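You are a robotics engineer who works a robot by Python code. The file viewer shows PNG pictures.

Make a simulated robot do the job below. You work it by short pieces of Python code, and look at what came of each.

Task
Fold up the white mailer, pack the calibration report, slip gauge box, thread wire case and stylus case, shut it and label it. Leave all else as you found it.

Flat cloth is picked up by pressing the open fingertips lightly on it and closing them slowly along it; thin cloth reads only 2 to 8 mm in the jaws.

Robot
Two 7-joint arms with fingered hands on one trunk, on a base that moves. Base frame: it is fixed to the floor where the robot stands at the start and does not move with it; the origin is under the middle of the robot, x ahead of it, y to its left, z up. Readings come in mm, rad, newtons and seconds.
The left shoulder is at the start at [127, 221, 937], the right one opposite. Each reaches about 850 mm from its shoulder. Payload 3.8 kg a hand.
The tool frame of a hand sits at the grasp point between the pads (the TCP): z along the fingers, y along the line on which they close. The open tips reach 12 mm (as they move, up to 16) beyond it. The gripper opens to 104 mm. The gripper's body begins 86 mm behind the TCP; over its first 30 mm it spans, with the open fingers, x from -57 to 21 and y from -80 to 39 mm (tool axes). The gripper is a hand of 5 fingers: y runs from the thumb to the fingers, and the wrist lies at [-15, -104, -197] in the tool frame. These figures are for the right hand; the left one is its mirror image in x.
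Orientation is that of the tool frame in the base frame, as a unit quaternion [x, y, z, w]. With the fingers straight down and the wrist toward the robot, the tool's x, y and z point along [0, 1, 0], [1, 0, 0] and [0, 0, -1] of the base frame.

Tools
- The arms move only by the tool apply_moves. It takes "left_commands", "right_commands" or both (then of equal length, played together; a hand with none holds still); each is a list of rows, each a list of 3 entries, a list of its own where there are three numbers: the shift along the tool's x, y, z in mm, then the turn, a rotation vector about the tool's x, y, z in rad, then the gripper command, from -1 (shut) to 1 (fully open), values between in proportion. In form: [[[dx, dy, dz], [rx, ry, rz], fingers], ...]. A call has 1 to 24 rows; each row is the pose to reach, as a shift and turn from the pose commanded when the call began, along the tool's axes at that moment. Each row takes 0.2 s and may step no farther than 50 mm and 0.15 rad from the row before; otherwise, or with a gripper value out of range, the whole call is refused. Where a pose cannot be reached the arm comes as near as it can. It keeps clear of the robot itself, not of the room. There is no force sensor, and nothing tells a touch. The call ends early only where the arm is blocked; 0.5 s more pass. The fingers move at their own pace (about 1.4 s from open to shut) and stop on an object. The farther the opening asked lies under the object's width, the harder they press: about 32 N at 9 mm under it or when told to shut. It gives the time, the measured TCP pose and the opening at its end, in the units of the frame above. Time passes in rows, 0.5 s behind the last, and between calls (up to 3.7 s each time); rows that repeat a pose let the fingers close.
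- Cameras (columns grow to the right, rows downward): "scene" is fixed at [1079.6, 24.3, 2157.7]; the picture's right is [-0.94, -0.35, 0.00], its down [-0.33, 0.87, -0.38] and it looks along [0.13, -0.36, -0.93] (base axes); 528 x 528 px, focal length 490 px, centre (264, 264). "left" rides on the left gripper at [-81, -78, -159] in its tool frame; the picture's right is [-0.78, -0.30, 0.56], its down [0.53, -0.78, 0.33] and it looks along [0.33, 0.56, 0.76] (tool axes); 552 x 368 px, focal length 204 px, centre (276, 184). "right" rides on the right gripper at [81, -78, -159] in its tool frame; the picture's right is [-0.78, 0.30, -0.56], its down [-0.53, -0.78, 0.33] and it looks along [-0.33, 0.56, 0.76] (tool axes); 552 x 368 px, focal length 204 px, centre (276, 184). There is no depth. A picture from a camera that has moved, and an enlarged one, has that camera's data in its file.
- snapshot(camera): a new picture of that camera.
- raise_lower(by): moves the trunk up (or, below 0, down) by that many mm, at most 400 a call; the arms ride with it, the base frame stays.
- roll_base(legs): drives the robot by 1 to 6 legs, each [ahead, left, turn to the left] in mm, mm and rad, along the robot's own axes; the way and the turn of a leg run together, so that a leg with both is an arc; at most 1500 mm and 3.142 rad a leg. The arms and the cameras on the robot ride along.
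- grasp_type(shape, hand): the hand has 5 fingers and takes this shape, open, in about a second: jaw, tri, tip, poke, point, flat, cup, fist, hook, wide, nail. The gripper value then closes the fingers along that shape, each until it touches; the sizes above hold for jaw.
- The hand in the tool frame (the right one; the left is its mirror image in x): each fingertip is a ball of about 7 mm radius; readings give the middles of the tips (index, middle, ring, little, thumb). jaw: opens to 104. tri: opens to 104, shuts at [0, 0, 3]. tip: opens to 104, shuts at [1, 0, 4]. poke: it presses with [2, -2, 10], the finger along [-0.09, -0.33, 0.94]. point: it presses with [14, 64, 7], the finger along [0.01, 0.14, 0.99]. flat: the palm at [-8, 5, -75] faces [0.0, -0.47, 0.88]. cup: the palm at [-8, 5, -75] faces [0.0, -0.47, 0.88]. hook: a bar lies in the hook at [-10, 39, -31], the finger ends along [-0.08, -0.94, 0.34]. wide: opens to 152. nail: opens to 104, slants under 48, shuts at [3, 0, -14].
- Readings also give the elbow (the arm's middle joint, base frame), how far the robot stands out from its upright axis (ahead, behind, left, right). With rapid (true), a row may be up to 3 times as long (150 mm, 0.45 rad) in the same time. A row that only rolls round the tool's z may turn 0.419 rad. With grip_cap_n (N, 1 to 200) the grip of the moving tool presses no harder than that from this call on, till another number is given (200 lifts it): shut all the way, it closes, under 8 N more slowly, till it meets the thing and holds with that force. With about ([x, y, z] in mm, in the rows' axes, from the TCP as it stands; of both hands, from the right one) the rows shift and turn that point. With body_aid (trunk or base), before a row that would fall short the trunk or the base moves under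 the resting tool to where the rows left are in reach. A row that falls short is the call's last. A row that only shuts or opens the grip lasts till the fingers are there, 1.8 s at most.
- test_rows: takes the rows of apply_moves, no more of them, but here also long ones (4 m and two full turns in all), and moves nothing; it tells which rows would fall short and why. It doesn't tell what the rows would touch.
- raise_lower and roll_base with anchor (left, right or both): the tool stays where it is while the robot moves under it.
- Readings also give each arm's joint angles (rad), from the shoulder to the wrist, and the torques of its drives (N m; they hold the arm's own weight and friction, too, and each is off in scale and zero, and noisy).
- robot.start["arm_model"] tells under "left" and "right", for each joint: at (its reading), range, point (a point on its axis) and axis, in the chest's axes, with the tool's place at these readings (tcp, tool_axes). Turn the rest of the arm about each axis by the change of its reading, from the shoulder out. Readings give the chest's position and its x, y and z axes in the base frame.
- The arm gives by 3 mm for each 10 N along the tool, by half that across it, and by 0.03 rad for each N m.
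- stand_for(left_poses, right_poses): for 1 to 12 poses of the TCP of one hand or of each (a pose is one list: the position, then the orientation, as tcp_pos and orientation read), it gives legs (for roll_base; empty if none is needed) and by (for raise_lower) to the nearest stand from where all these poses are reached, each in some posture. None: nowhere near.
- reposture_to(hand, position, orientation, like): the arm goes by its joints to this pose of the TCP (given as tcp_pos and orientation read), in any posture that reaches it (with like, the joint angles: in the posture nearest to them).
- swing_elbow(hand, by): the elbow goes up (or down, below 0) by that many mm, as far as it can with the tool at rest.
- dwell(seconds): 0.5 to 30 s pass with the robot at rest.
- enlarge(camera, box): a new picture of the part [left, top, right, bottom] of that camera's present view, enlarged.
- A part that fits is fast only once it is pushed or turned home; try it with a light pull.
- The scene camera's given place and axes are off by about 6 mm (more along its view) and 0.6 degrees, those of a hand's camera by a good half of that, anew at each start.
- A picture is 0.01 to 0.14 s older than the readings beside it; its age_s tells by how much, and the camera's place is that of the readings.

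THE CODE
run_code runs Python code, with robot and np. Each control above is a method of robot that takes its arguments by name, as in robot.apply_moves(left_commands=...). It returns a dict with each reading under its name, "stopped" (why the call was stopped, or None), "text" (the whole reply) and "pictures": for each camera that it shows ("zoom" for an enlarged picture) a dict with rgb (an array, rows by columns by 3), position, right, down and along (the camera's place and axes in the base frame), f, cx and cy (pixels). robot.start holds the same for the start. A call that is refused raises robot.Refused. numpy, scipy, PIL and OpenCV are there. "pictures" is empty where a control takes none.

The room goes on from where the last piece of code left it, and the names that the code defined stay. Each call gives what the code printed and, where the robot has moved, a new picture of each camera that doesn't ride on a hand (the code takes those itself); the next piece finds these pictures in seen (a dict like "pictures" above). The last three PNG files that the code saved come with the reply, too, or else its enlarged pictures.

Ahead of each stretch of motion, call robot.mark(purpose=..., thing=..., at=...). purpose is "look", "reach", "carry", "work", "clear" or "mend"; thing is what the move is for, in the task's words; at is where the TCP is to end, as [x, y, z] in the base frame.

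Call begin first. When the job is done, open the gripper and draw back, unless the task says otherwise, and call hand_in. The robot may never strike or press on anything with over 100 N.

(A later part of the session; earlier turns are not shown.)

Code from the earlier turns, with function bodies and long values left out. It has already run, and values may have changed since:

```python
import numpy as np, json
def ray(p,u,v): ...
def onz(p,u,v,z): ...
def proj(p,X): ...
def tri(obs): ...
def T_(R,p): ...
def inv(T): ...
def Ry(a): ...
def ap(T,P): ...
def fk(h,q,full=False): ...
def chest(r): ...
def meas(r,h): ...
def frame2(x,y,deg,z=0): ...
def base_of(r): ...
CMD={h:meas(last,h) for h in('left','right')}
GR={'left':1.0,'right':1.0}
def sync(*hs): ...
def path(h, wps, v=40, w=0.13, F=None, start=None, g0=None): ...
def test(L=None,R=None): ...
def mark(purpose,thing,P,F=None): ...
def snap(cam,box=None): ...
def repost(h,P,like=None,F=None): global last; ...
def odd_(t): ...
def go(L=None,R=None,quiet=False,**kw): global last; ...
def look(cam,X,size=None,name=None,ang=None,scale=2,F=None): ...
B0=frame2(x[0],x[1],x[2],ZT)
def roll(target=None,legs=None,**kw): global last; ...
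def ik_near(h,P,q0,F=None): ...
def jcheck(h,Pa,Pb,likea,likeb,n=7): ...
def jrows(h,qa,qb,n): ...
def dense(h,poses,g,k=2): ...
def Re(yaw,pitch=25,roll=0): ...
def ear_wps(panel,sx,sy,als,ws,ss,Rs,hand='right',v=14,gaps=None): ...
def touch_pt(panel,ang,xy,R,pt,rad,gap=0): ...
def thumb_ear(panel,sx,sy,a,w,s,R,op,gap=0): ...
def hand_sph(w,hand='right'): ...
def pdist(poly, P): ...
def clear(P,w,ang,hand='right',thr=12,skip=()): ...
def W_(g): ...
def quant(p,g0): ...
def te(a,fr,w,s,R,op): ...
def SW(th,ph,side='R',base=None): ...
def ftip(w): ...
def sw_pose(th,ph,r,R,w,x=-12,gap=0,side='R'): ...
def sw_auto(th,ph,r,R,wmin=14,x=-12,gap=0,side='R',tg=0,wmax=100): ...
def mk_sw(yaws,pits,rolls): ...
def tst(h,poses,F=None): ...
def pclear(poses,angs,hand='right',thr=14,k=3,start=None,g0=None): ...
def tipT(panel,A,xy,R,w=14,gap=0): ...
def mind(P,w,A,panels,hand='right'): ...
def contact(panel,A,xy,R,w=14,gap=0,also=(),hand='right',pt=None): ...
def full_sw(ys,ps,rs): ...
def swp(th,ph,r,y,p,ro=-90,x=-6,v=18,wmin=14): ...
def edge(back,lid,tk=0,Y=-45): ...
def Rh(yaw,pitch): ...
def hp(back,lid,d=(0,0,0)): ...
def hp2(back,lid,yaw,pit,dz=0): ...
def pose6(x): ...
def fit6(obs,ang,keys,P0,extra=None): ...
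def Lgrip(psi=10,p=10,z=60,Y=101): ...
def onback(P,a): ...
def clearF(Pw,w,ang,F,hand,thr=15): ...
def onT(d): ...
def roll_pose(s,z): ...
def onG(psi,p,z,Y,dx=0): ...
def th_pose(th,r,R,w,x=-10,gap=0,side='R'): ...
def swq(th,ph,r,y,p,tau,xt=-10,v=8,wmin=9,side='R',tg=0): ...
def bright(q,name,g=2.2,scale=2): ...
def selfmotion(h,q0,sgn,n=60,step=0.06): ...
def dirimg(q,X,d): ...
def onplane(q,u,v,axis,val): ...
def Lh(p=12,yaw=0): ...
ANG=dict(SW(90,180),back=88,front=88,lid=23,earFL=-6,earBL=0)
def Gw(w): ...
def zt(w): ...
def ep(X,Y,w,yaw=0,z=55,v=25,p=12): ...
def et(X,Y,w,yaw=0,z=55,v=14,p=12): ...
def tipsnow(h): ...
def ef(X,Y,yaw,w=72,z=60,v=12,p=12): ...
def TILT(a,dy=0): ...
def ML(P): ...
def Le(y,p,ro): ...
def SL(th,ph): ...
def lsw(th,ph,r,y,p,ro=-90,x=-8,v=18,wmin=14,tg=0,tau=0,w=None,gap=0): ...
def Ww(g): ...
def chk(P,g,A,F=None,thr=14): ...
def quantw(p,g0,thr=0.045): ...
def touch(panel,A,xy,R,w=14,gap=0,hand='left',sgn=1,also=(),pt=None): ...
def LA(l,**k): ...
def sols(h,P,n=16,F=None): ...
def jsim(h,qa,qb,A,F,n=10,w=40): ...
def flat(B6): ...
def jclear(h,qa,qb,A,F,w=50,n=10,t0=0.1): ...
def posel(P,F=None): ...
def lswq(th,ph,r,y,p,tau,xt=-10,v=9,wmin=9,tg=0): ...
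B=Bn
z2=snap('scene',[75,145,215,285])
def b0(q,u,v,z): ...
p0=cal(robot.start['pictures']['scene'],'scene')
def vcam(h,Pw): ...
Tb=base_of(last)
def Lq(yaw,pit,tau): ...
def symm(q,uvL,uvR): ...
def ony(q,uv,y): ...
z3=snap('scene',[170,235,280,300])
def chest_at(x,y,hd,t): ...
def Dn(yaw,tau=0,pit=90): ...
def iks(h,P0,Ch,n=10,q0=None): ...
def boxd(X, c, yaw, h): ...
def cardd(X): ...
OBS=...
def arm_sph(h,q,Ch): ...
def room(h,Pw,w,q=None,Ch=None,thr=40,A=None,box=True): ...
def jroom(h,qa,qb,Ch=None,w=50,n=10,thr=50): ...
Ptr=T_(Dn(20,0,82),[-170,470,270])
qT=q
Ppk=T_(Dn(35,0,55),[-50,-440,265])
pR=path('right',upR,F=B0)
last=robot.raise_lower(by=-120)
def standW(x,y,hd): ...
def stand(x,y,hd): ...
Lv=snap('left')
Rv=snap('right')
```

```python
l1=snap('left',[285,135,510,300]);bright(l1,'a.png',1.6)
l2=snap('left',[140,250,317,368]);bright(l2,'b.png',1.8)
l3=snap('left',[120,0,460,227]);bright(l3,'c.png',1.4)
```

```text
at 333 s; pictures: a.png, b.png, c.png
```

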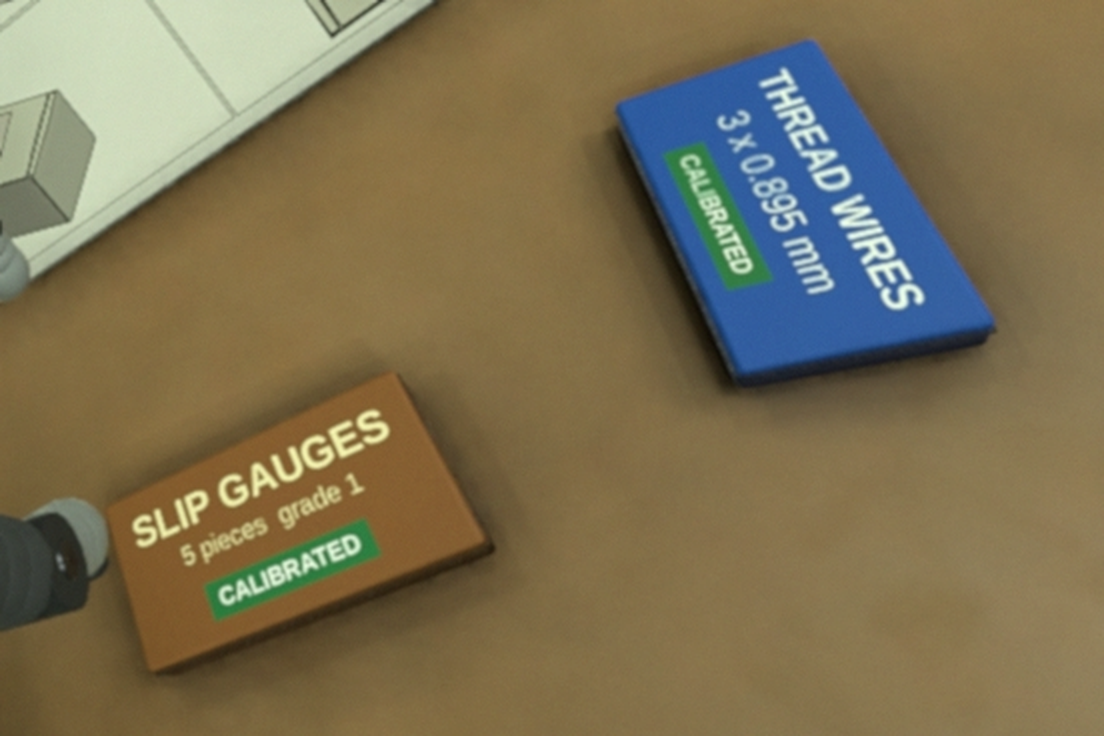

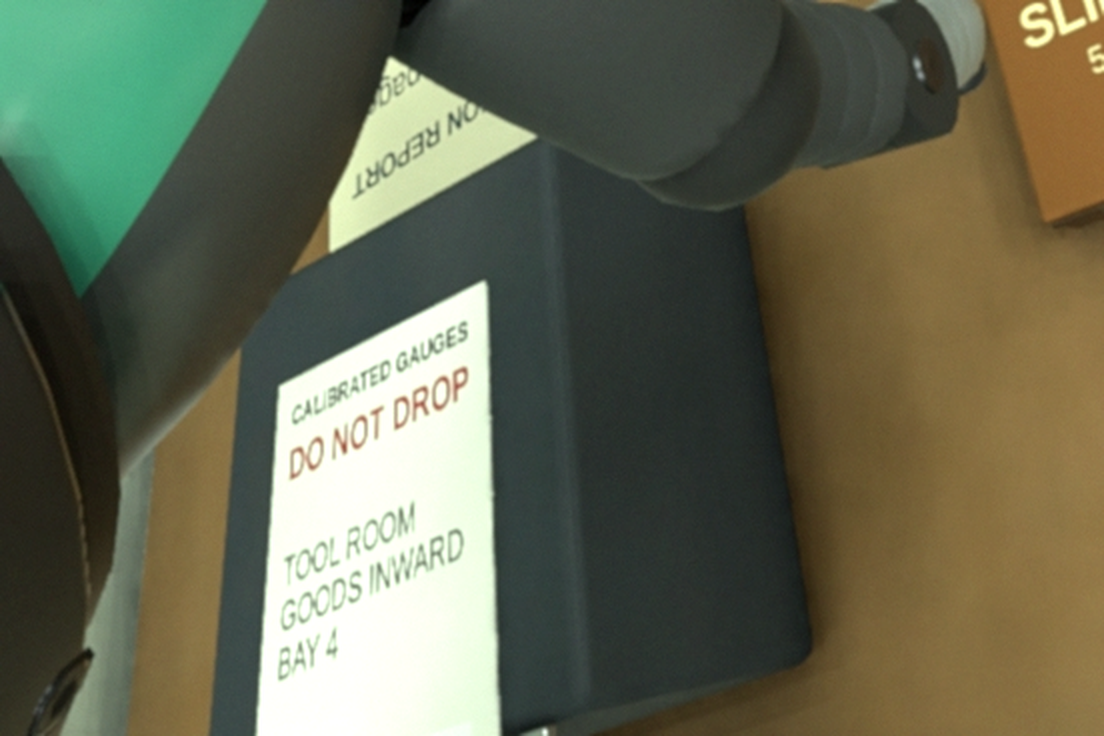

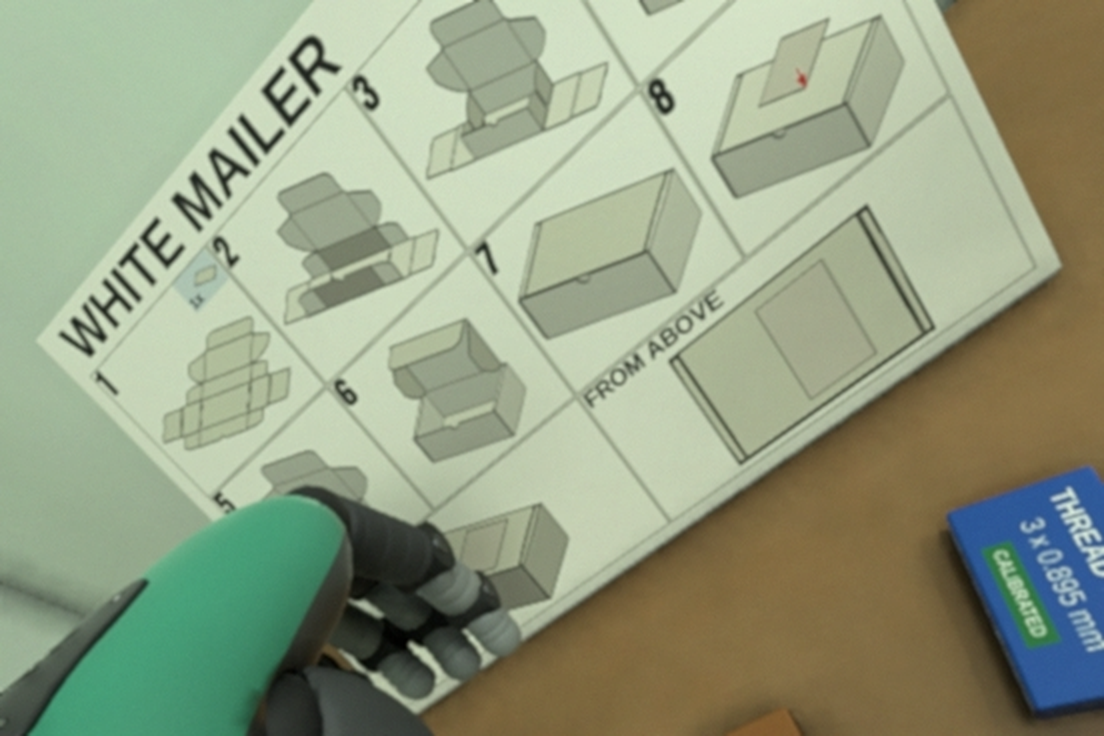

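```python
def t0(*obs):
    X,r=tri([(q,u/2,v/2) for q,u,v in obs]);return ap(inv(B0),X).round(1).tolist(),r
print('wire',t0((z3,799,403),(l1,616,106)),t0((z3,937,485),(l1,814,40)),t0((z3,777,722),(l1,995,324)),t0((z3,637,637),(l1,734,374)))
print('slip',t0((z3,107,336),(l1,105,507)),t0((z3,444,443),(l1,398,372)),t0((z3,382,601),(l1,491,541)),t0((z3,38,497),(l1,151,670)))
print('label',t0((z2,256,648),(l2,280,385)),t0((z2,448,700),(l2,486,280)))
print('printer',t0((z2,467,984),(l2,810,658)),t0((z2,528,658),(l2,545,140)))
print('card',t0((p0,324,223),(l3,36,341)),t0((p0,596,476),(l3,1061,265)))
print('text REPORT',t0((z2,230,512),(l2,352,198)))
for z in(10,14,18): print(z,'wire L',[b0(l1,u,v,z)[:2].round(1).tolist() for u,v in((616,106),(814,40),(995,324),(734,374))])
for z in(14,18,22): print(z,'slip L',[b0(l1,u,v,z)[:2].round(1).tolist() for u,v in((105,507),(398,372),(491,541),(151,670))])
print('bottoms',b0(l1,985,343,0),b0(l1,737,388,0),b0(l1,493,552,0),b0(l1,160,674,0))
```

```text
wire ([80.2, 510.5, 9.2], [0.8, 0.8]) ([64.2, 463.5, 10.8], [0.6, 0.6]) ([-20.9, 490.6, 11.1], [0.7, 0.7]) ([-4.6, 538.1, 8.0], [0.8, 0.8])
slip ([45.7, 718.5, 16.0], [0.9, 0.9]) ([39.4, 610.1, 10.7], [1.3, 1.3]) ([-20.9, 610.6, 30.9], [1.4, 1.4]) ([-10.4, 720.5, 19.7], [0.4, 0.4])
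label ([19.4, 912.8, 75.9], [1.1, 1.1]) ([16.9, 836.5, 75.9], [1.4, 1.4])
printer ([-66.5, 814.2, 9.7], [0.7, 0.7]) ([40.9, 814.3, 75.1], [1.6, 1.6])
card ([312.5, 819.9, 265.3], [0.5, 0.5]) ([167.3, 396.3, 1.6], [1.8, 1.8])
text REPORT ([99.4, 976.7, 6.8], [1.8, 1.8])
10 wire L [[78.8, 510.6], [63.9, 463.1], [-21.3, 490.5], [-6.0, 538.6]]
14 wire L [[76.5, 511.6], [61.8, 464.8], [-22.3, 491.8], [-7.1, 539.3]]
18 wire L [[74.2, 512.7], [59.7, 466.6], [-23.2, 493.2], [-8.3, 540.0]]
14 slip L [[45.7, 719.7], [36.6, 609.4], [-17.8, 612.9], [-9.1, 722.9]]
18 slip L [[43.8, 717.9], [34.8, 609.1], [-18.8, 612.5], [-10.2, 721.1]]
22 slip L [[41.9, 716.0], [33.1, 608.8], [-19.8, 612.2], [-11.3, 719.2]]
bottoms [-21.82 491.71   0.  ] [ -6.62 538.76   0.  ] [-17.14 615.25   0.  ] [ -7.56 726.87   0.  ]
at 333 s; pictures: none, as the robot has not moved
```

```python
Rcard=Ry(29)
def cardd(X):
    p=(X-np.array([166,608,0]))@Rcard;q=np.c_[np.maximum(-p[:,0],0),np.maximum(np.abs(p[:,1])-213,0),np.maximum(p[:,2]-305,0)];return np.linalg.norm(q,axis=1)
OBS['card']=cardd;OBS['printer']=lambda X:boxd(X,(-11,875),-1.5,(56,62,38))
def follow(h,p,q0=None,thr=40,A=None,wf=None,every=1,box=True):
    q=np.array(last[h+'_joint angles'] if q0 is None else q0,float);Ch=chest(last);wf=wf or (Ww if last[h+'_shape']=='wide' else W_)
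    for i,(P,g) in enumerate(p):
        q,e=ik_near(h,P,q,F=np.eye(4))
        if i%every==0 or i==len(p)-1: print((inv(B0)@P)[:3,3].round(0),q.round(2).tolist(),'' if e<2e-3 else 'ERR%.3f'%e,'elbz',round(ap(inv(B0)@Ch,fk(h,q,True)[1][3])[2]),room(h,P,wf(g),q,Ch,thr,A,box))
    return q
RP=np.array([131.2,914.5]);Rr=Dn(1.4)
wl=[(T_(Dn(3,0,87),[85,830,150]),Gw(95),45),(T_(Rr,[128,908,110]),Gw(120),35),(T_(Rr,[*RP,50]),Gw(120),25)]
pL=quantw(path('left',wl,F=B0),GR['left']);pL[-1]=(pL[-1][0],Gw(120));follow('left',pL,thr=50);test(pL);print([round(Ww(g)) for _,g in pL])
```

```text
[ 32. 707. 150.] [1.68, 2.49, -1.15, 2.17, 1.8, -1.03, 0.07]  elbz 254 []
[ 48. 745. 150.] [1.66, 2.42, -1.16, 2.01, 1.81, -1.05, 0.0]  elbz 256 []
[ 64. 782. 150.] [1.63, 2.33, -1.16, 1.85, 1.82, -1.08, -0.07]  elbz 258 []
[ 81. 820. 150.] [1.6, 2.24, -1.15, 1.67, 1.83, -1.11, -0.15]  elbz 259 []
[ 95. 849. 141.] [1.59, 2.15, -1.16, 1.51, 1.83, -1.13, -0.23]  elbz 256 []
[109. 874. 127.] [1.58, 2.06, -1.17, 1.35, 1.84, -1.14, -0.33]  elbz 252 ['printer:th0 38']
[123. 899. 114.] [1.57, 1.96, -1.17, 1.17, 1.85, -1.17, -0.43]  elbz 246 ['printer:th0 28']
[129. 910.  95.] [1.57, 1.93, -1.21, 1.1, 1.87, -1.14, -0.48]  elbz 242 ['printer:th0 14']
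[130. 912.  73.] [1.59, 1.93, -1.29, 1.1, 1.91, -1.08, -0.51]  elbz 238 ['printer:th0 8']
[131. 914.  50.] [1.6, 1.92, -1.37, 1.1, 1.95, -1.03, -0.53]  elbz 235 ['printer:th0 8']
10 rows: every row is in reach
left fingertips at the last pose, as now bent (base frame): [[1701.0, -523.0, 897.0], [1718.0, -522.0, 897.0], [1734.0, -520.0, 901.0], [1750.0, -519.0, 913.0], [1699.0, -461.0, 898.0]]
[59, 70, 81, 92, 101, 109, 117, 117, 117, 120]
at 333 s; pictures: scene
```

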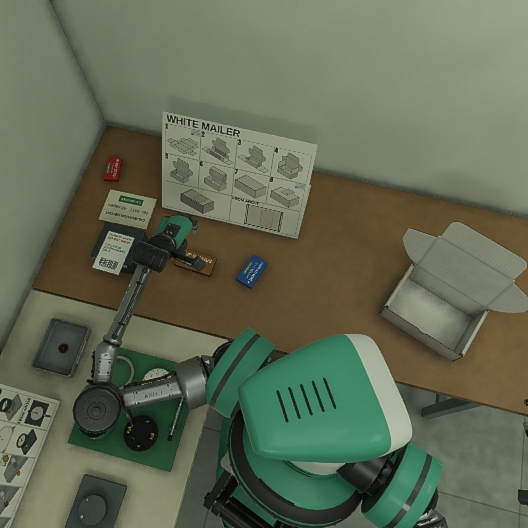

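```python
pL=[(P,min(g,Gw(117))) for P,g in pL];pL=[(P,Gw(117) if g>Gw(115) else g) for P,g in pL]
mark('reach','calibration report',[*RP,11],F=B0)
go(pL,quiet=True)
def st0(h):
    M=inv(B0)@meas(last,h);print(h,M[:3,3].round(1),'lag',(M[:3,3]-(inv(B0)@CMD[h])[:3,3]).round(1),'w',last[h+'_grip_width'],'q',last[h+'_joint angles'],'elb',ap(inv(B0),last[h+'_elbow']).round(0))
    print('  tips',ap(M,last[h+'_fingertips']).round(1).tolist(),'\n  tool',last[h+'_fingertips'])
st0('left')
Lv=snap('left');bright(Lv,'a.png',1.6)
l1=snap('left',[190,130,400,330]);bright(l1,'b.png',1.6)
```

```text
left [127.8 915.6  50.4] lag [-3.4  1.1  0.4] w 113.6 q [1.71, 1.916, -1.414, 1.093, 1.881, -1.063, -0.529] elb [-254.  747.  227.]
  tips [[190.9, 911.2, 49.3], [192.2, 927.6, 49.5], [192.8, 944.6, 53.6], [187.5, 959.1, 72.7], [62.2, 913.6, 52.5]] 
  tool [[-5.9, 63.0, 1.1], [10.5, 64.7, 0.9], [27.5, 65.7, -3.1], [42.1, 60.7, -22.2], [-0.5, -65.6, -2.1]]
at 335 s; pictures: scene, a.png, b.png
```

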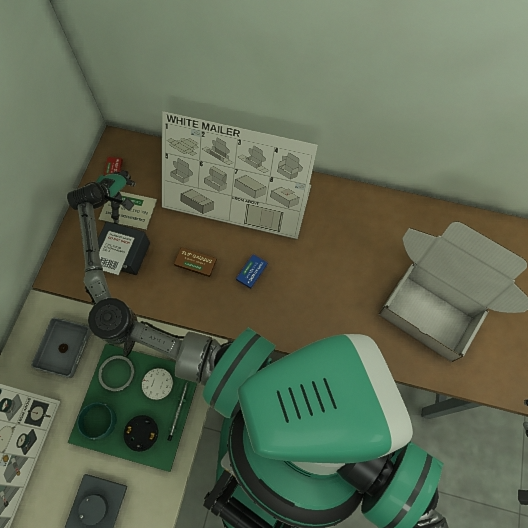

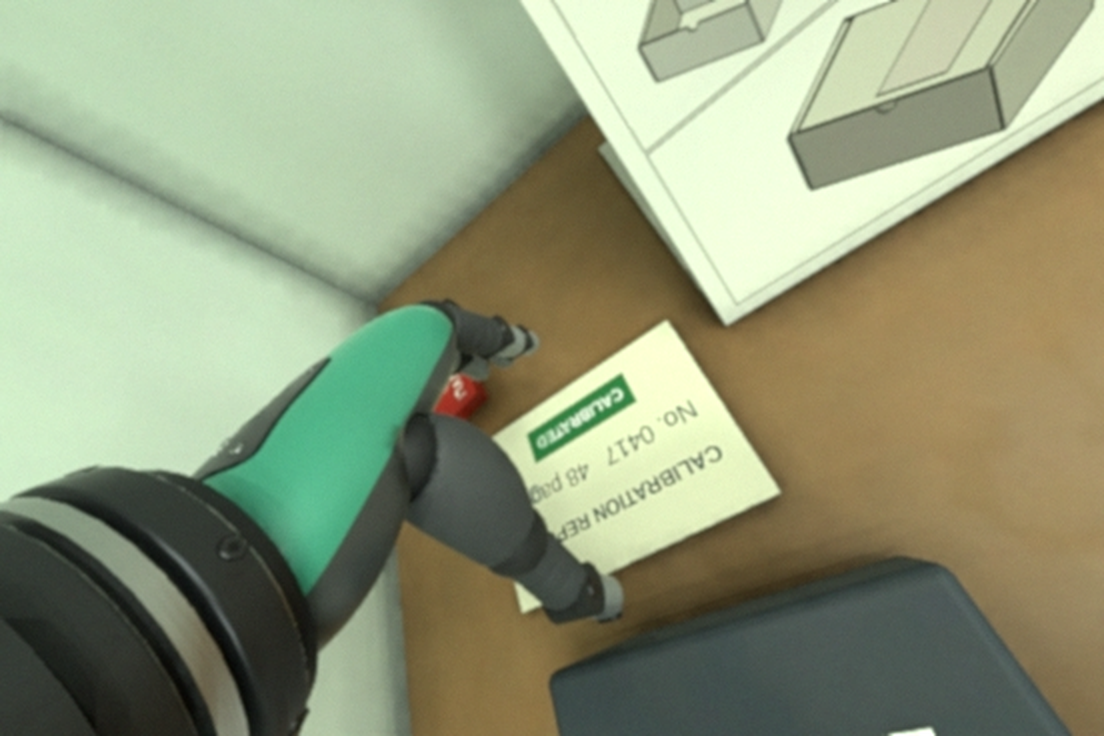

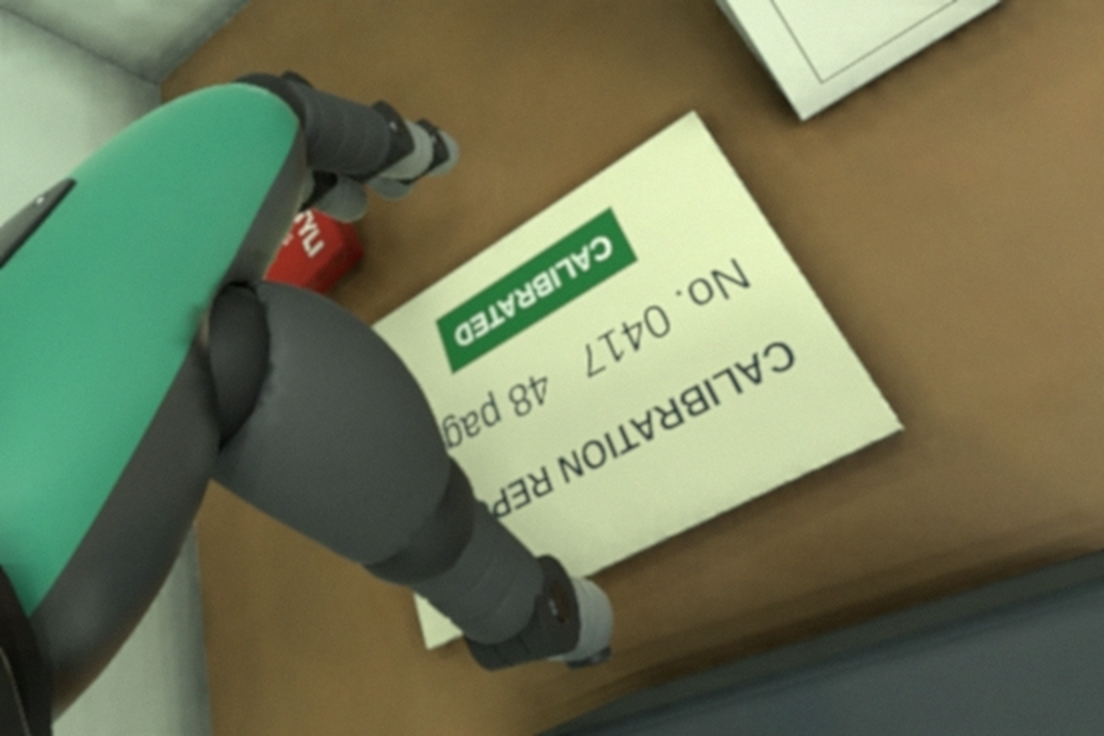

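```python
for z in(3,5,7): 
    c=np.array([b0(l1,u,v,z) for u,v in((694,111),(904,428),(428,650),(371,325))]);print(z,c[:,:2].round(1).tolist(),np.linalg.norm(c[0]-c[1]),np.linalg.norm(c[1]-c[2]))
print(t0((z2,617,408),(l1,694,111)),t0((z2,536,638),(l1,904,428)),t0((z2,178,561),(l1,428,650)))
print('printer rear top',b0(Lv,945,567,75),b0(Lv,552,680,75),'card corner',b0(Lv,728,325,0))
print(tipsnow('left'))
zz=snap('scene',[98,205,160,235]);bright(zz,'a.png',1.5)
```

```text
3 [[182.1, 841.8], [76.4, 838.8], [72.2, 988.0], [179.3, 980.7]] 105.75111620025824 149.27429160914156
5 [[180.9, 841.6], [76.2, 838.7], [72.0, 986.4], [178.1, 979.3]] 104.73685787666139 147.84260277025555
7 [[179.6, 841.5], [75.9, 838.6], [71.8, 984.9], [176.9, 977.8]] 103.72259955306431 146.41091393137
([183.9, 842.6, 4.6], [2.5, 2.5]) ([75.8, 837.6, 13.8], [0.9, 0.9]) ([72.9, 985.2, 9.5], [2.1, 2.1])
printer rear top [ 40.18 813.53  75.  ] [ 43.65 927.34  75.  ] card corner [160.87 816.65   0.  ]
[[ -5.54  60.89   0.  ]
 [ 11.43  62.2   -1.  ]
 [ 27.42  63.37  -4.  ]
 [ 42.24  58.33 -23.  ]
 [  0.01 -68.54  -3.  ]]
at 335 s; pictures: scene, a.png
```

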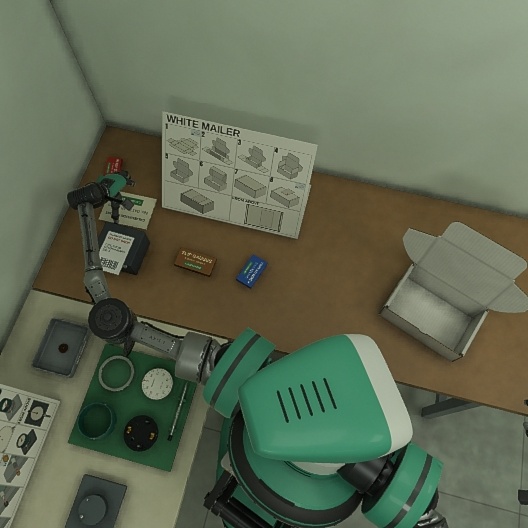

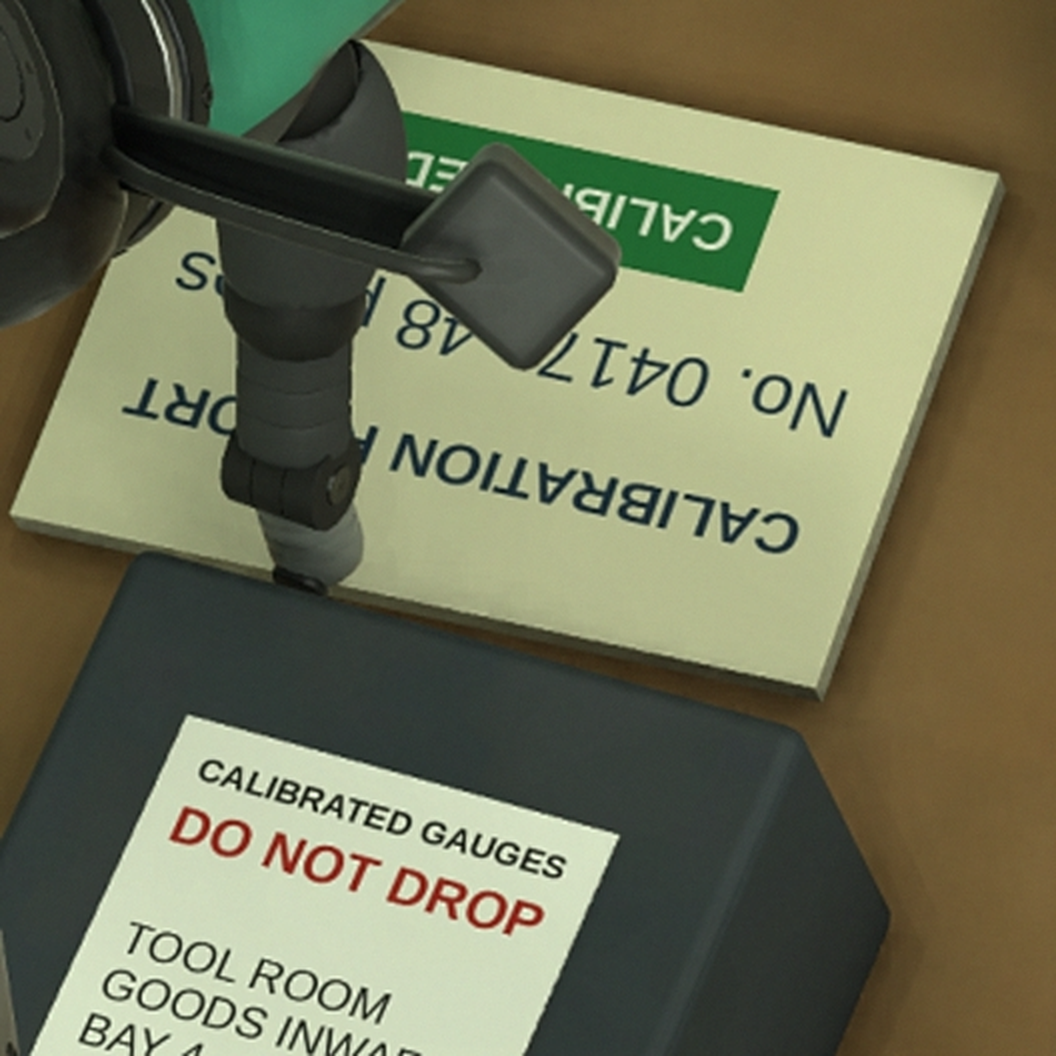

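```python
th=ap(meas(last,'left'),last['left_fingertips'][4]);print(proj(zz,th)*2,'seen thumb at z',b0(zz,325,548,ap(inv(B0),th)[2]),'true',ap(inv(B0),th))
print('report corners',[b0(zz,u,v,5)[:2].round(1).tolist() for u,v in((1000,172),(818,688),(12,514))])
print('hand cam thumb',proj(l1,th)*2,'index',proj(l1,ap(meas(last,'left'),last['left_fingertips'][0]))*2)
```

```text
[312.34 559.82] seen thumb at z [ 64.86 912.36  52.49] true [ 62.22 913.62  52.49]
report corners [[186.2, 844.0], [80.7, 840.7], [77.0, 989.2]]
hand cam thumb [567.11 620.74] index [429.85 154.49]
at 335 s; pictures: none, as the robot has not moved
```

```python
Pg=T_(Dn(1.4,0,89),[130.5,912.5,10.5])
pL=path('left',[(T_(Dn(1.4,0,89),[130.8,912.5,24]),Gw(117),14),(Pg,Gw(117),7)],F=B0)
mark('reach','calibration report',Pg,F=B0)
go(pL,quiet=True);st0('left')
l1=snap('left',[220,130,400,330]);bright(l1,'b.png',1.6)
zz=snap('scene',[98,190,160,235]);bright(zz,'a.png',1.5)
```

```text
left [128.5 911.9  11.1] lag [-2.  -0.6  0.6] w 113.6 q [1.73, 1.936, -1.555, 1.127, 1.958, -0.942, -0.559] elb [-258.  755.  217.]
  tips [[191.6, 907.3, 10.9], [193.0, 923.8, 11.1], [193.5, 940.8, 15.1], [192.2, 956.3, 36.5], [62.9, 910.1, 12.3]] 
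  tool [[-5.9, 63.0, 1.1], [10.5, 64.7, 0.9], [27.5, 65.7, -3.1], [43.0, 65.0, -24.5], [-0.5, -65.6, -2.1]]
at 337 s; pictures: scene, b.png, a.png
```

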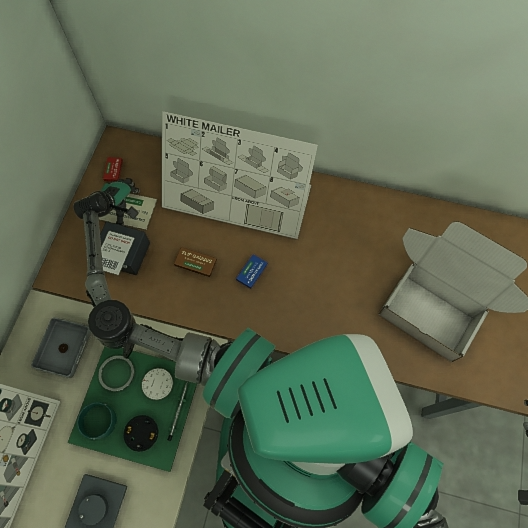

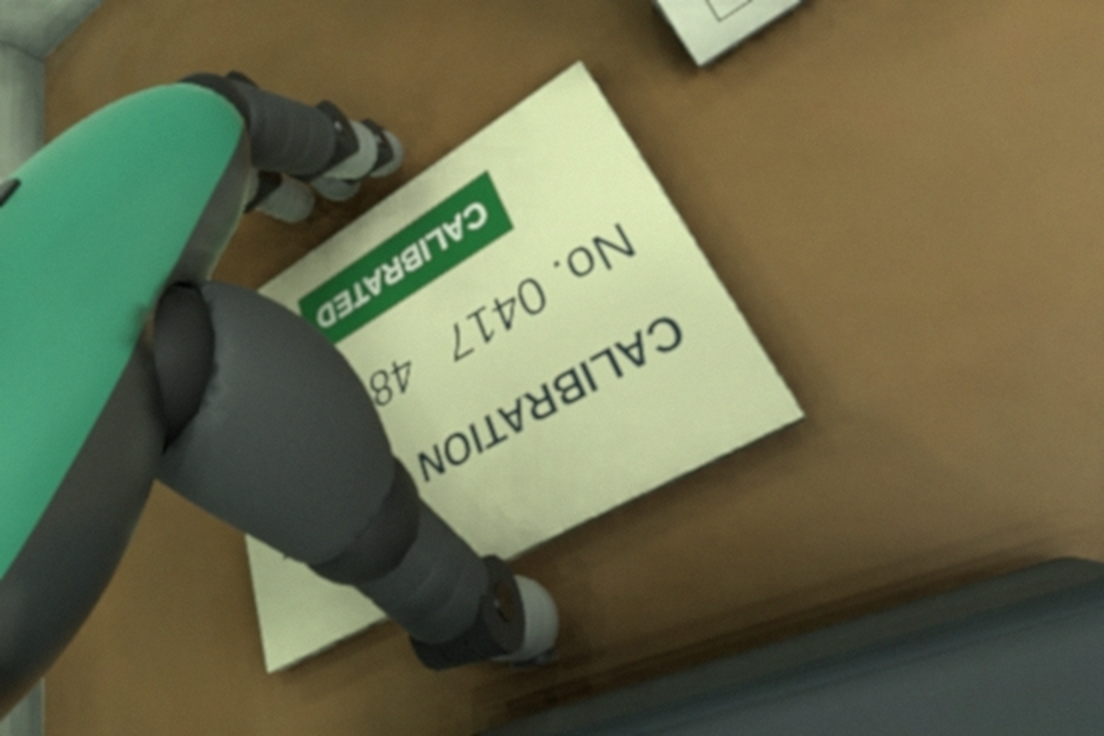

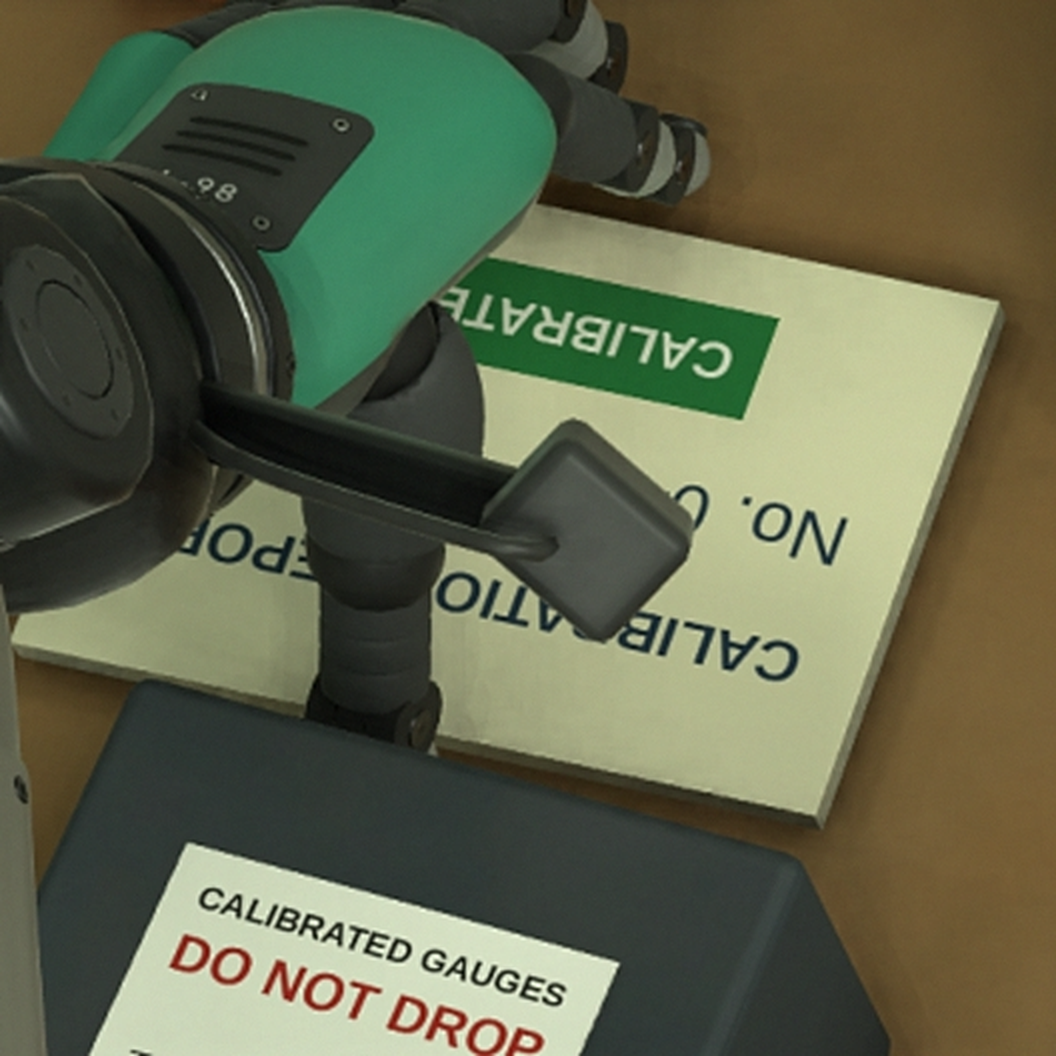

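```python
Pg=T_(Dn(1.4,0,88.6),[130,912.5,8.3])
go([(B0@Pg,Gw(117)),(B0@Pg,Gw(80))],quiet=True,grip_cap_n=14);st0('left');print(tipsnow('left'))
l1=snap('left',[220,130,400,330]);bright(l1,'b.png',1.6)
```

```text
left [128.5 911.4  10.8] lag [-1.5 -1.1  2.5] w 100.8 q [1.735, 1.944, -1.564, 1.14, 1.963, -0.927, -0.562] elb [-263.  754.  221.]
  tips [[181.4, 906.0, 7.2], [181.2, 923.4, 8.2], [178.1, 940.3, 12.9], [176.4, 955.7, 27.5], [66.5, 910.2, 8.4]] 
  tool [[-6.5, 52.6, 5.0], [10.9, 52.8, 4.0], [27.8, 50.2, -0.8], [43.3, 49.2, -15.4], [0.1, -62.1, 0.8]]
[[ -5.92  49.64   3.51]
 [ 11.06  50.97   2.55]
 [ 27.59  48.28  -1.52]
 [ 43.    46.71 -16.56]
 [ -0.41 -64.61  -0.28]]
at 338 s; pictures: scene, b.png
```

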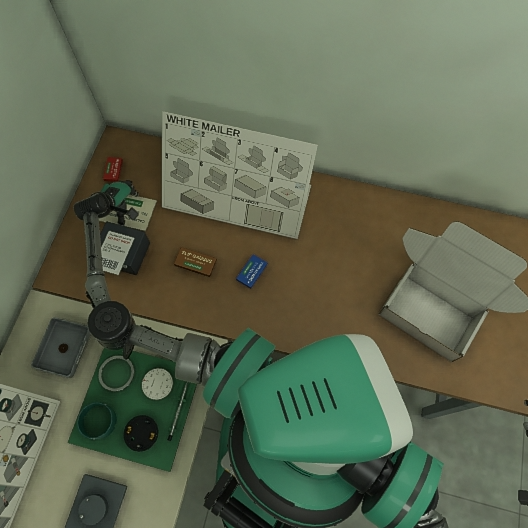

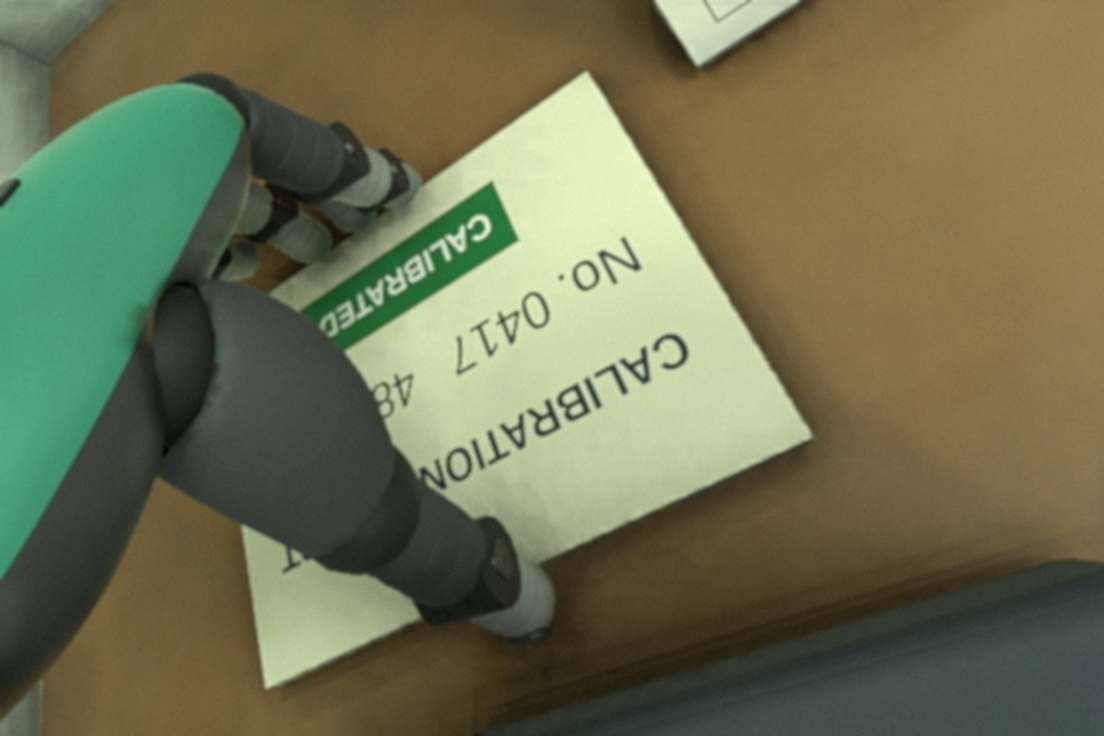

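```python
def up(h,dz,v,F=None):
    P=CMD[h].copy();P[2,3]+=dz;return (inv(B)@P,GR[h],v)
pL=path('left',[up('left',12,4),up('left',40,10)])
mark('carry','calibration report',[0,0,14])
go(pL,quiet=True);st0('left')
l1=snap('left',[200,110,420,330]);bright(l1,'b.png',1.6)
zz=snap('scene',[90,175,170,245]);bright(zz,'a.png',1.5)
```

```text
left [128.8 912.7  48.4] lag [-1.2  0.2  0.1] w 84.1 q [1.761, 1.934, -1.456, 1.124, 1.873, -1.042, -0.52] elb [-261.  748.  223.]
  tips [[173.7, 907.6, 45.0], [174.5, 924.8, 45.0], [174.9, 940.8, 49.4], [176.6, 957.1, 64.9], [82.5, 912.5, 42.9]] 
  tool [[-6.1, 44.7, 4.4], [11.1, 45.9, 4.4], [27.0, 46.8, 0.0], [43.3, 49.2, -15.4], [0.9, -46.4, 4.5]]
at 339 s; pictures: scene, b.png, a.png
```

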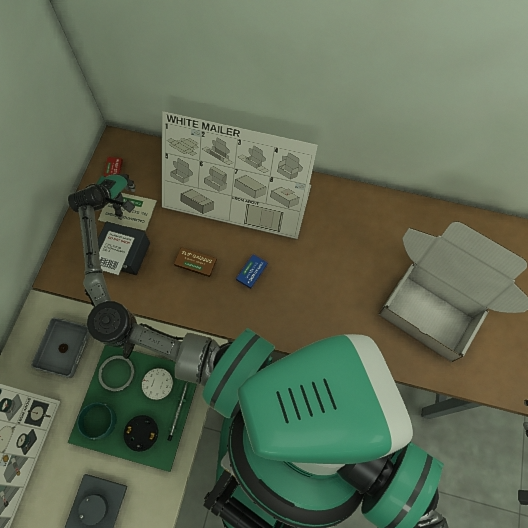

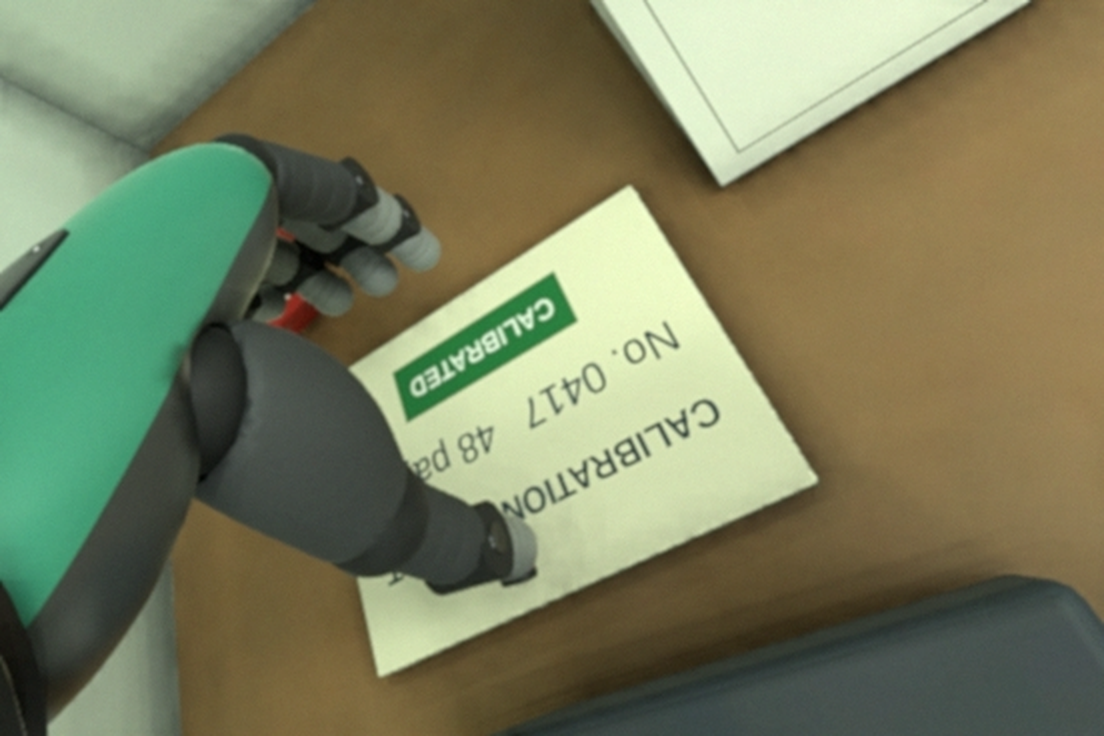

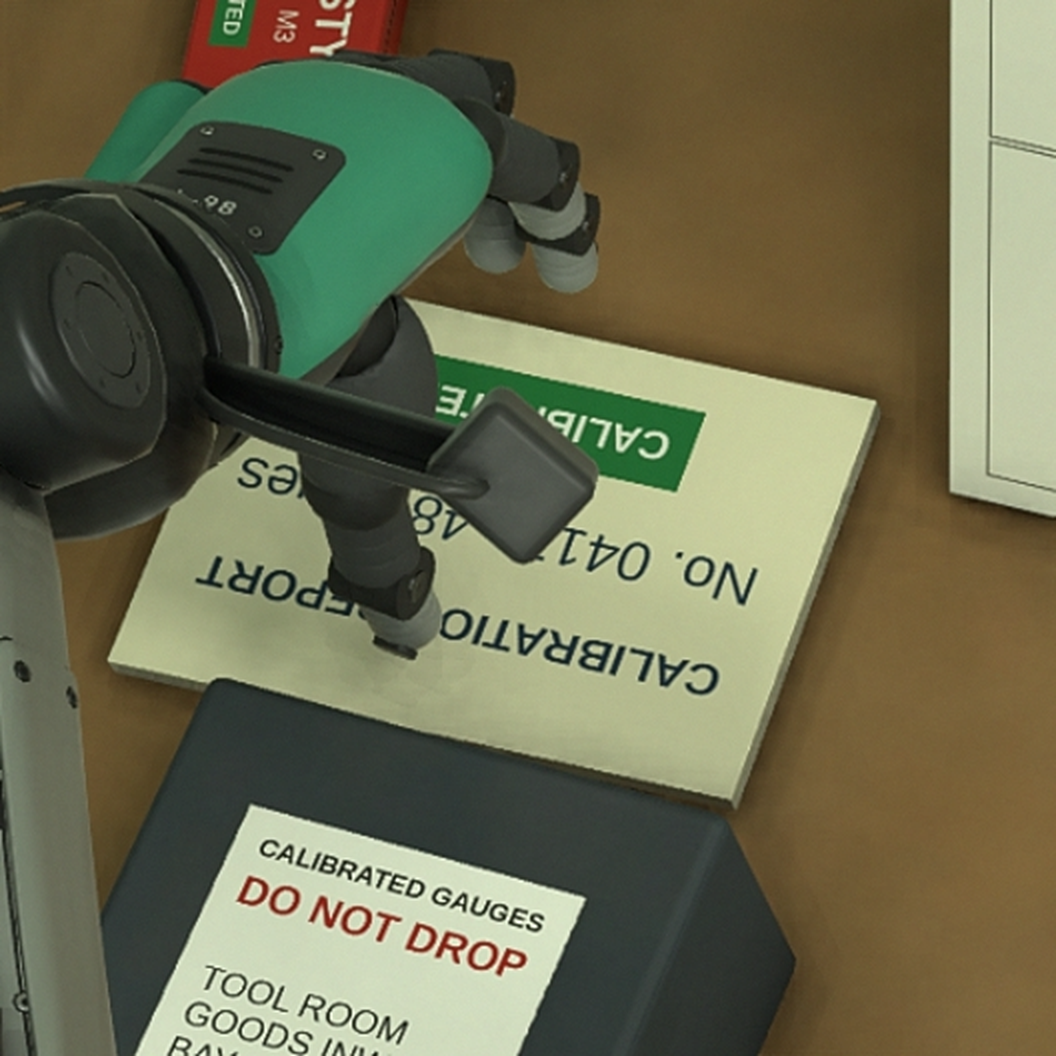

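```python
c=np.array([b0(l1,u,v,4.5) for u,v in((631,185),(819,482),(379,677))]);print(c[:,:2].round(1).tolist())
cx=(c[0,0]+c[2,0])/2;cy=(c[0,1]+c[2,1])/2;yaw=np.degrees(np.arctan2(c[0,1]-c[1,1],c[0,0]-c[1,0]));print(cx,cy,yaw)
Rg=Dn(1.5,-1.5,88.3)
Pa=T_(Rg,[cx+2.2,cy-1,30]);Pg=T_(Rg,[cx+2.2,cy-1,8])
pL=[(CMD['left'],Gw(117))]+path('left',[(Pa,Gw(117),14),(Pg,Gw(117),7)],F=B0,g0=Gw(117))
mark('mend','calibration report',Pg,F=B0)
go(pL,quiet=True,grip_cap_n=5);st0('left')
l1=snap('left',[220,130,400,330]);bright(l1,'b.png',1.6)
```

```text
[[177.1, 842.5], [72.5, 840.5], [69.8, 988.2]]
123.46529178400988 915.339967711169 1.0880718507986087
left [123.6 914.3   9.2] lag [-2.1 -0.1  1.2] w 116.5 q [1.791, 1.948, -1.6, 1.119, 1.97, -0.949, -0.578] elb [-261.  750.  216.]
  tips [[189.1, 910.4, 12.9], [188.0, 927.3, 9.9], [189.7, 943.1, 13.2], [184.2, 960.1, 33.5], [57.5, 912.7, 9.2]] 
  tool [[-5.8, 65.4, -1.7], [11.2, 64.7, 0.9], [26.8, 67.0, -2.7], [43.5, 62.6, -23.5], [0.3, -66.1, -1.9]]
at 342 s; pictures: scene, b.png
```

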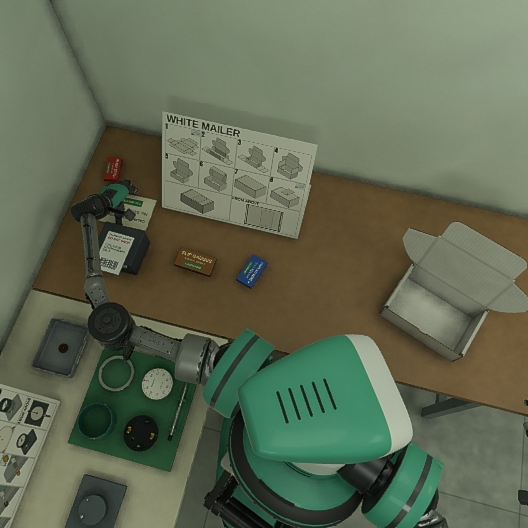

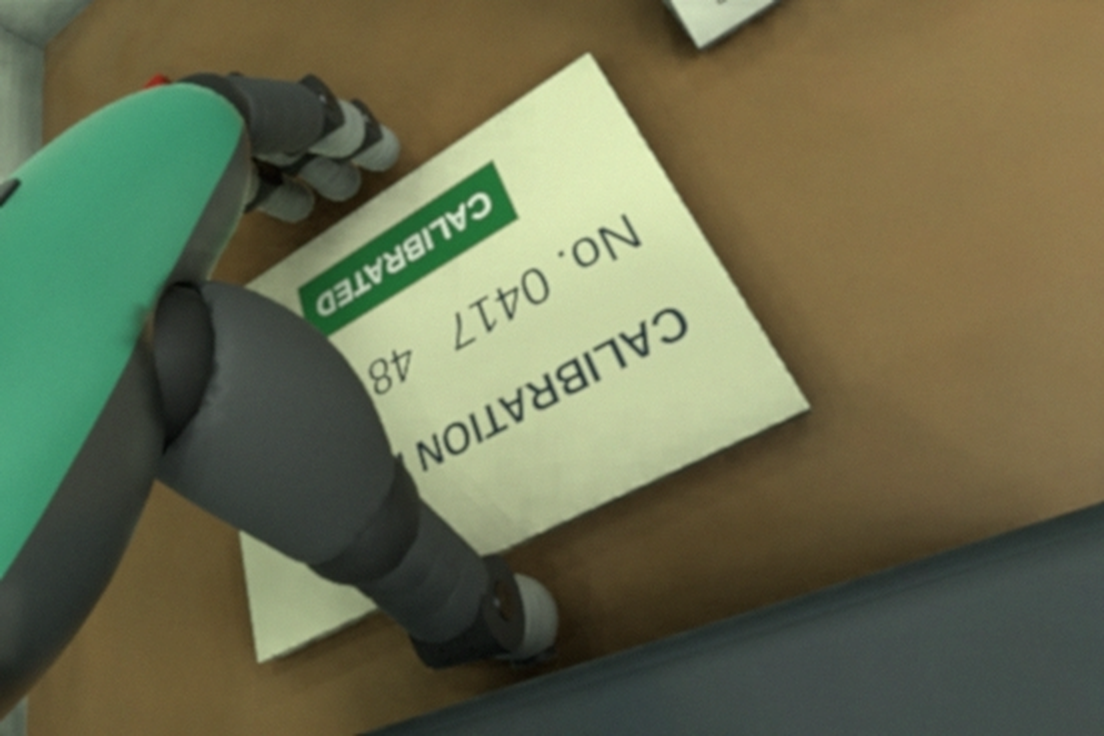

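```python
Pg=T_(Dn(1.5,-0.5,88.5),[cx+1.8,cy-1,6.8])
go([(B0@Pg,Gw(117)),(B0@Pg,-1.0)],quiet=True,grip_cap_n=5);st0('left');print(tipsnow('left'))
l1=snap('left',[220,130,400,330]);bright(l1,'b.png',1.6)
```

```text
left [123.8 913.    9.8] lag [-1.5 -1.4  3. ] w 99.3 q [1.782, 1.953, -1.592, 1.138, 1.951, -0.937, -0.567] elb [-266.  750.  219.]
  tips [[179.8, 909.0, 8.3], [181.1, 925.1, 7.3], [177.6, 940.8, 10.7], [175.2, 957.5, 27.9], [63.1, 911.2, 7.0]] 
  tool [[-5.6, 55.8, 3.1], [10.5, 57.6, 4.0], [26.3, 54.6, 0.5], [42.9, 53.2, -16.9], [0.0, -60.7, 1.1]]
[[ -5.85  53.66   1.26]
 [ 11.15  54.94   3.14]
 [ 26.65  52.15  -1.07]
 [ 42.9   50.83 -18.25]
 [  0.28 -63.62   0.13]]
at 343 s; pictures: scene, b.png
```

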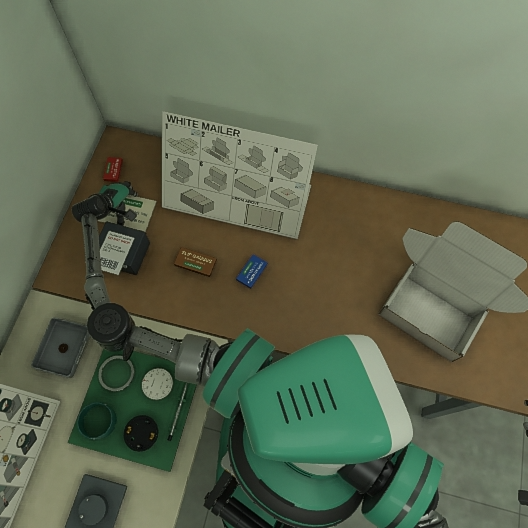

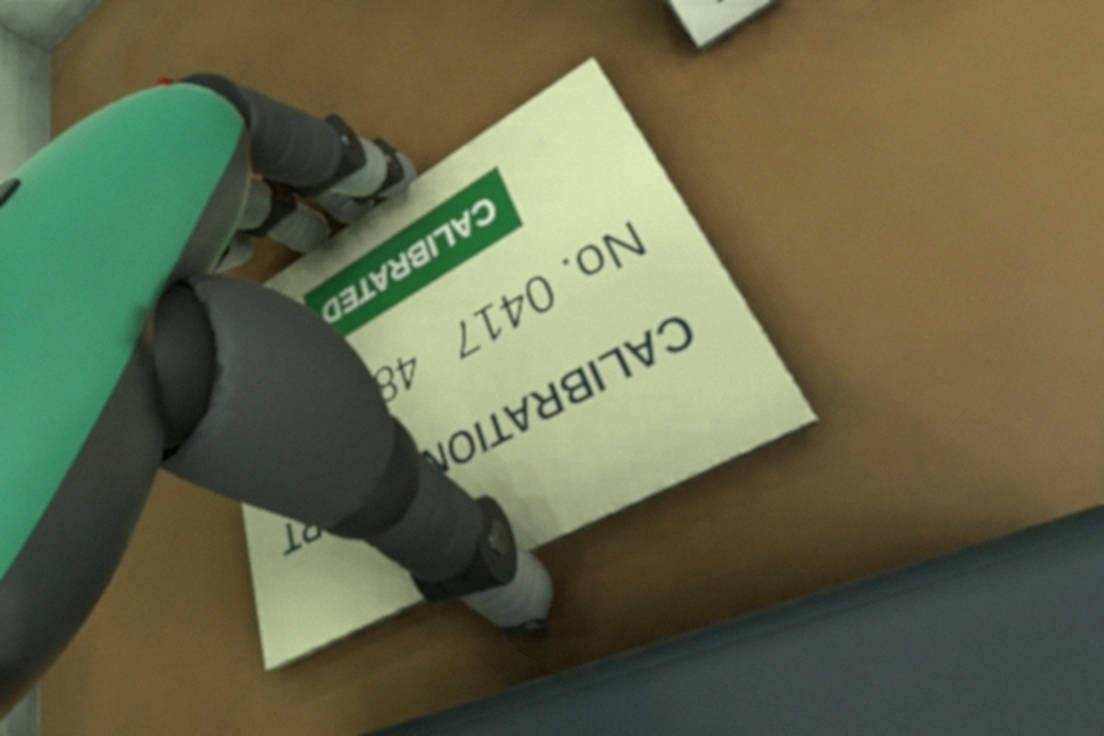

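```python
def tooly(q,u,v,x=0,h='left'):
    Ti=inv(meas(last,h));o,d=ray(q,u/2,v/2);o=ap(Ti,o);d=Ti[:3,:3]@d;return o+d*(x-o[0])/d[0]
print('thumb IP',tooly(l1,497,545,-8),'tip',tooly(l1,527,600,0))
mark('carry','calibration report',[0,0,14])
go(path('left',[up('left',8,2),up('left',16,4)]),quiet=True);st0('left')
l1=snap('left',[220,130,400,330]);bright(l1,'b.png',1.6)
zz=snap('scene',[100,190,165,245]);bright(zz,'a.png',1.5)
```

```text
thumb IP [ -8.   -54.15 -16.48] tip [  0.   -63.12   3.86]
left [121.3 913.4  23.2] lag [-4.  -0.9  0.4] w 88.7 q [1.77, 1.957, -1.543, 1.138, 1.929, -0.976, -0.552] elb [-265.  754.  218.]
  tips [[171.1, 908.5, 17.8], [171.8, 926.1, 21.2], [169.1, 941.9, 23.5], [166.8, 956.5, 38.9], [71.7, 912.9, 19.6]] 
  tool [[-6.2, 49.5, 6.7], [11.3, 50.8, 3.2], [27.2, 48.5, 0.7], [41.7, 47.0, -14.8], [0.8, -49.7, 2.3]]
at 347 s; pictures: scene, b.png, a.png
```

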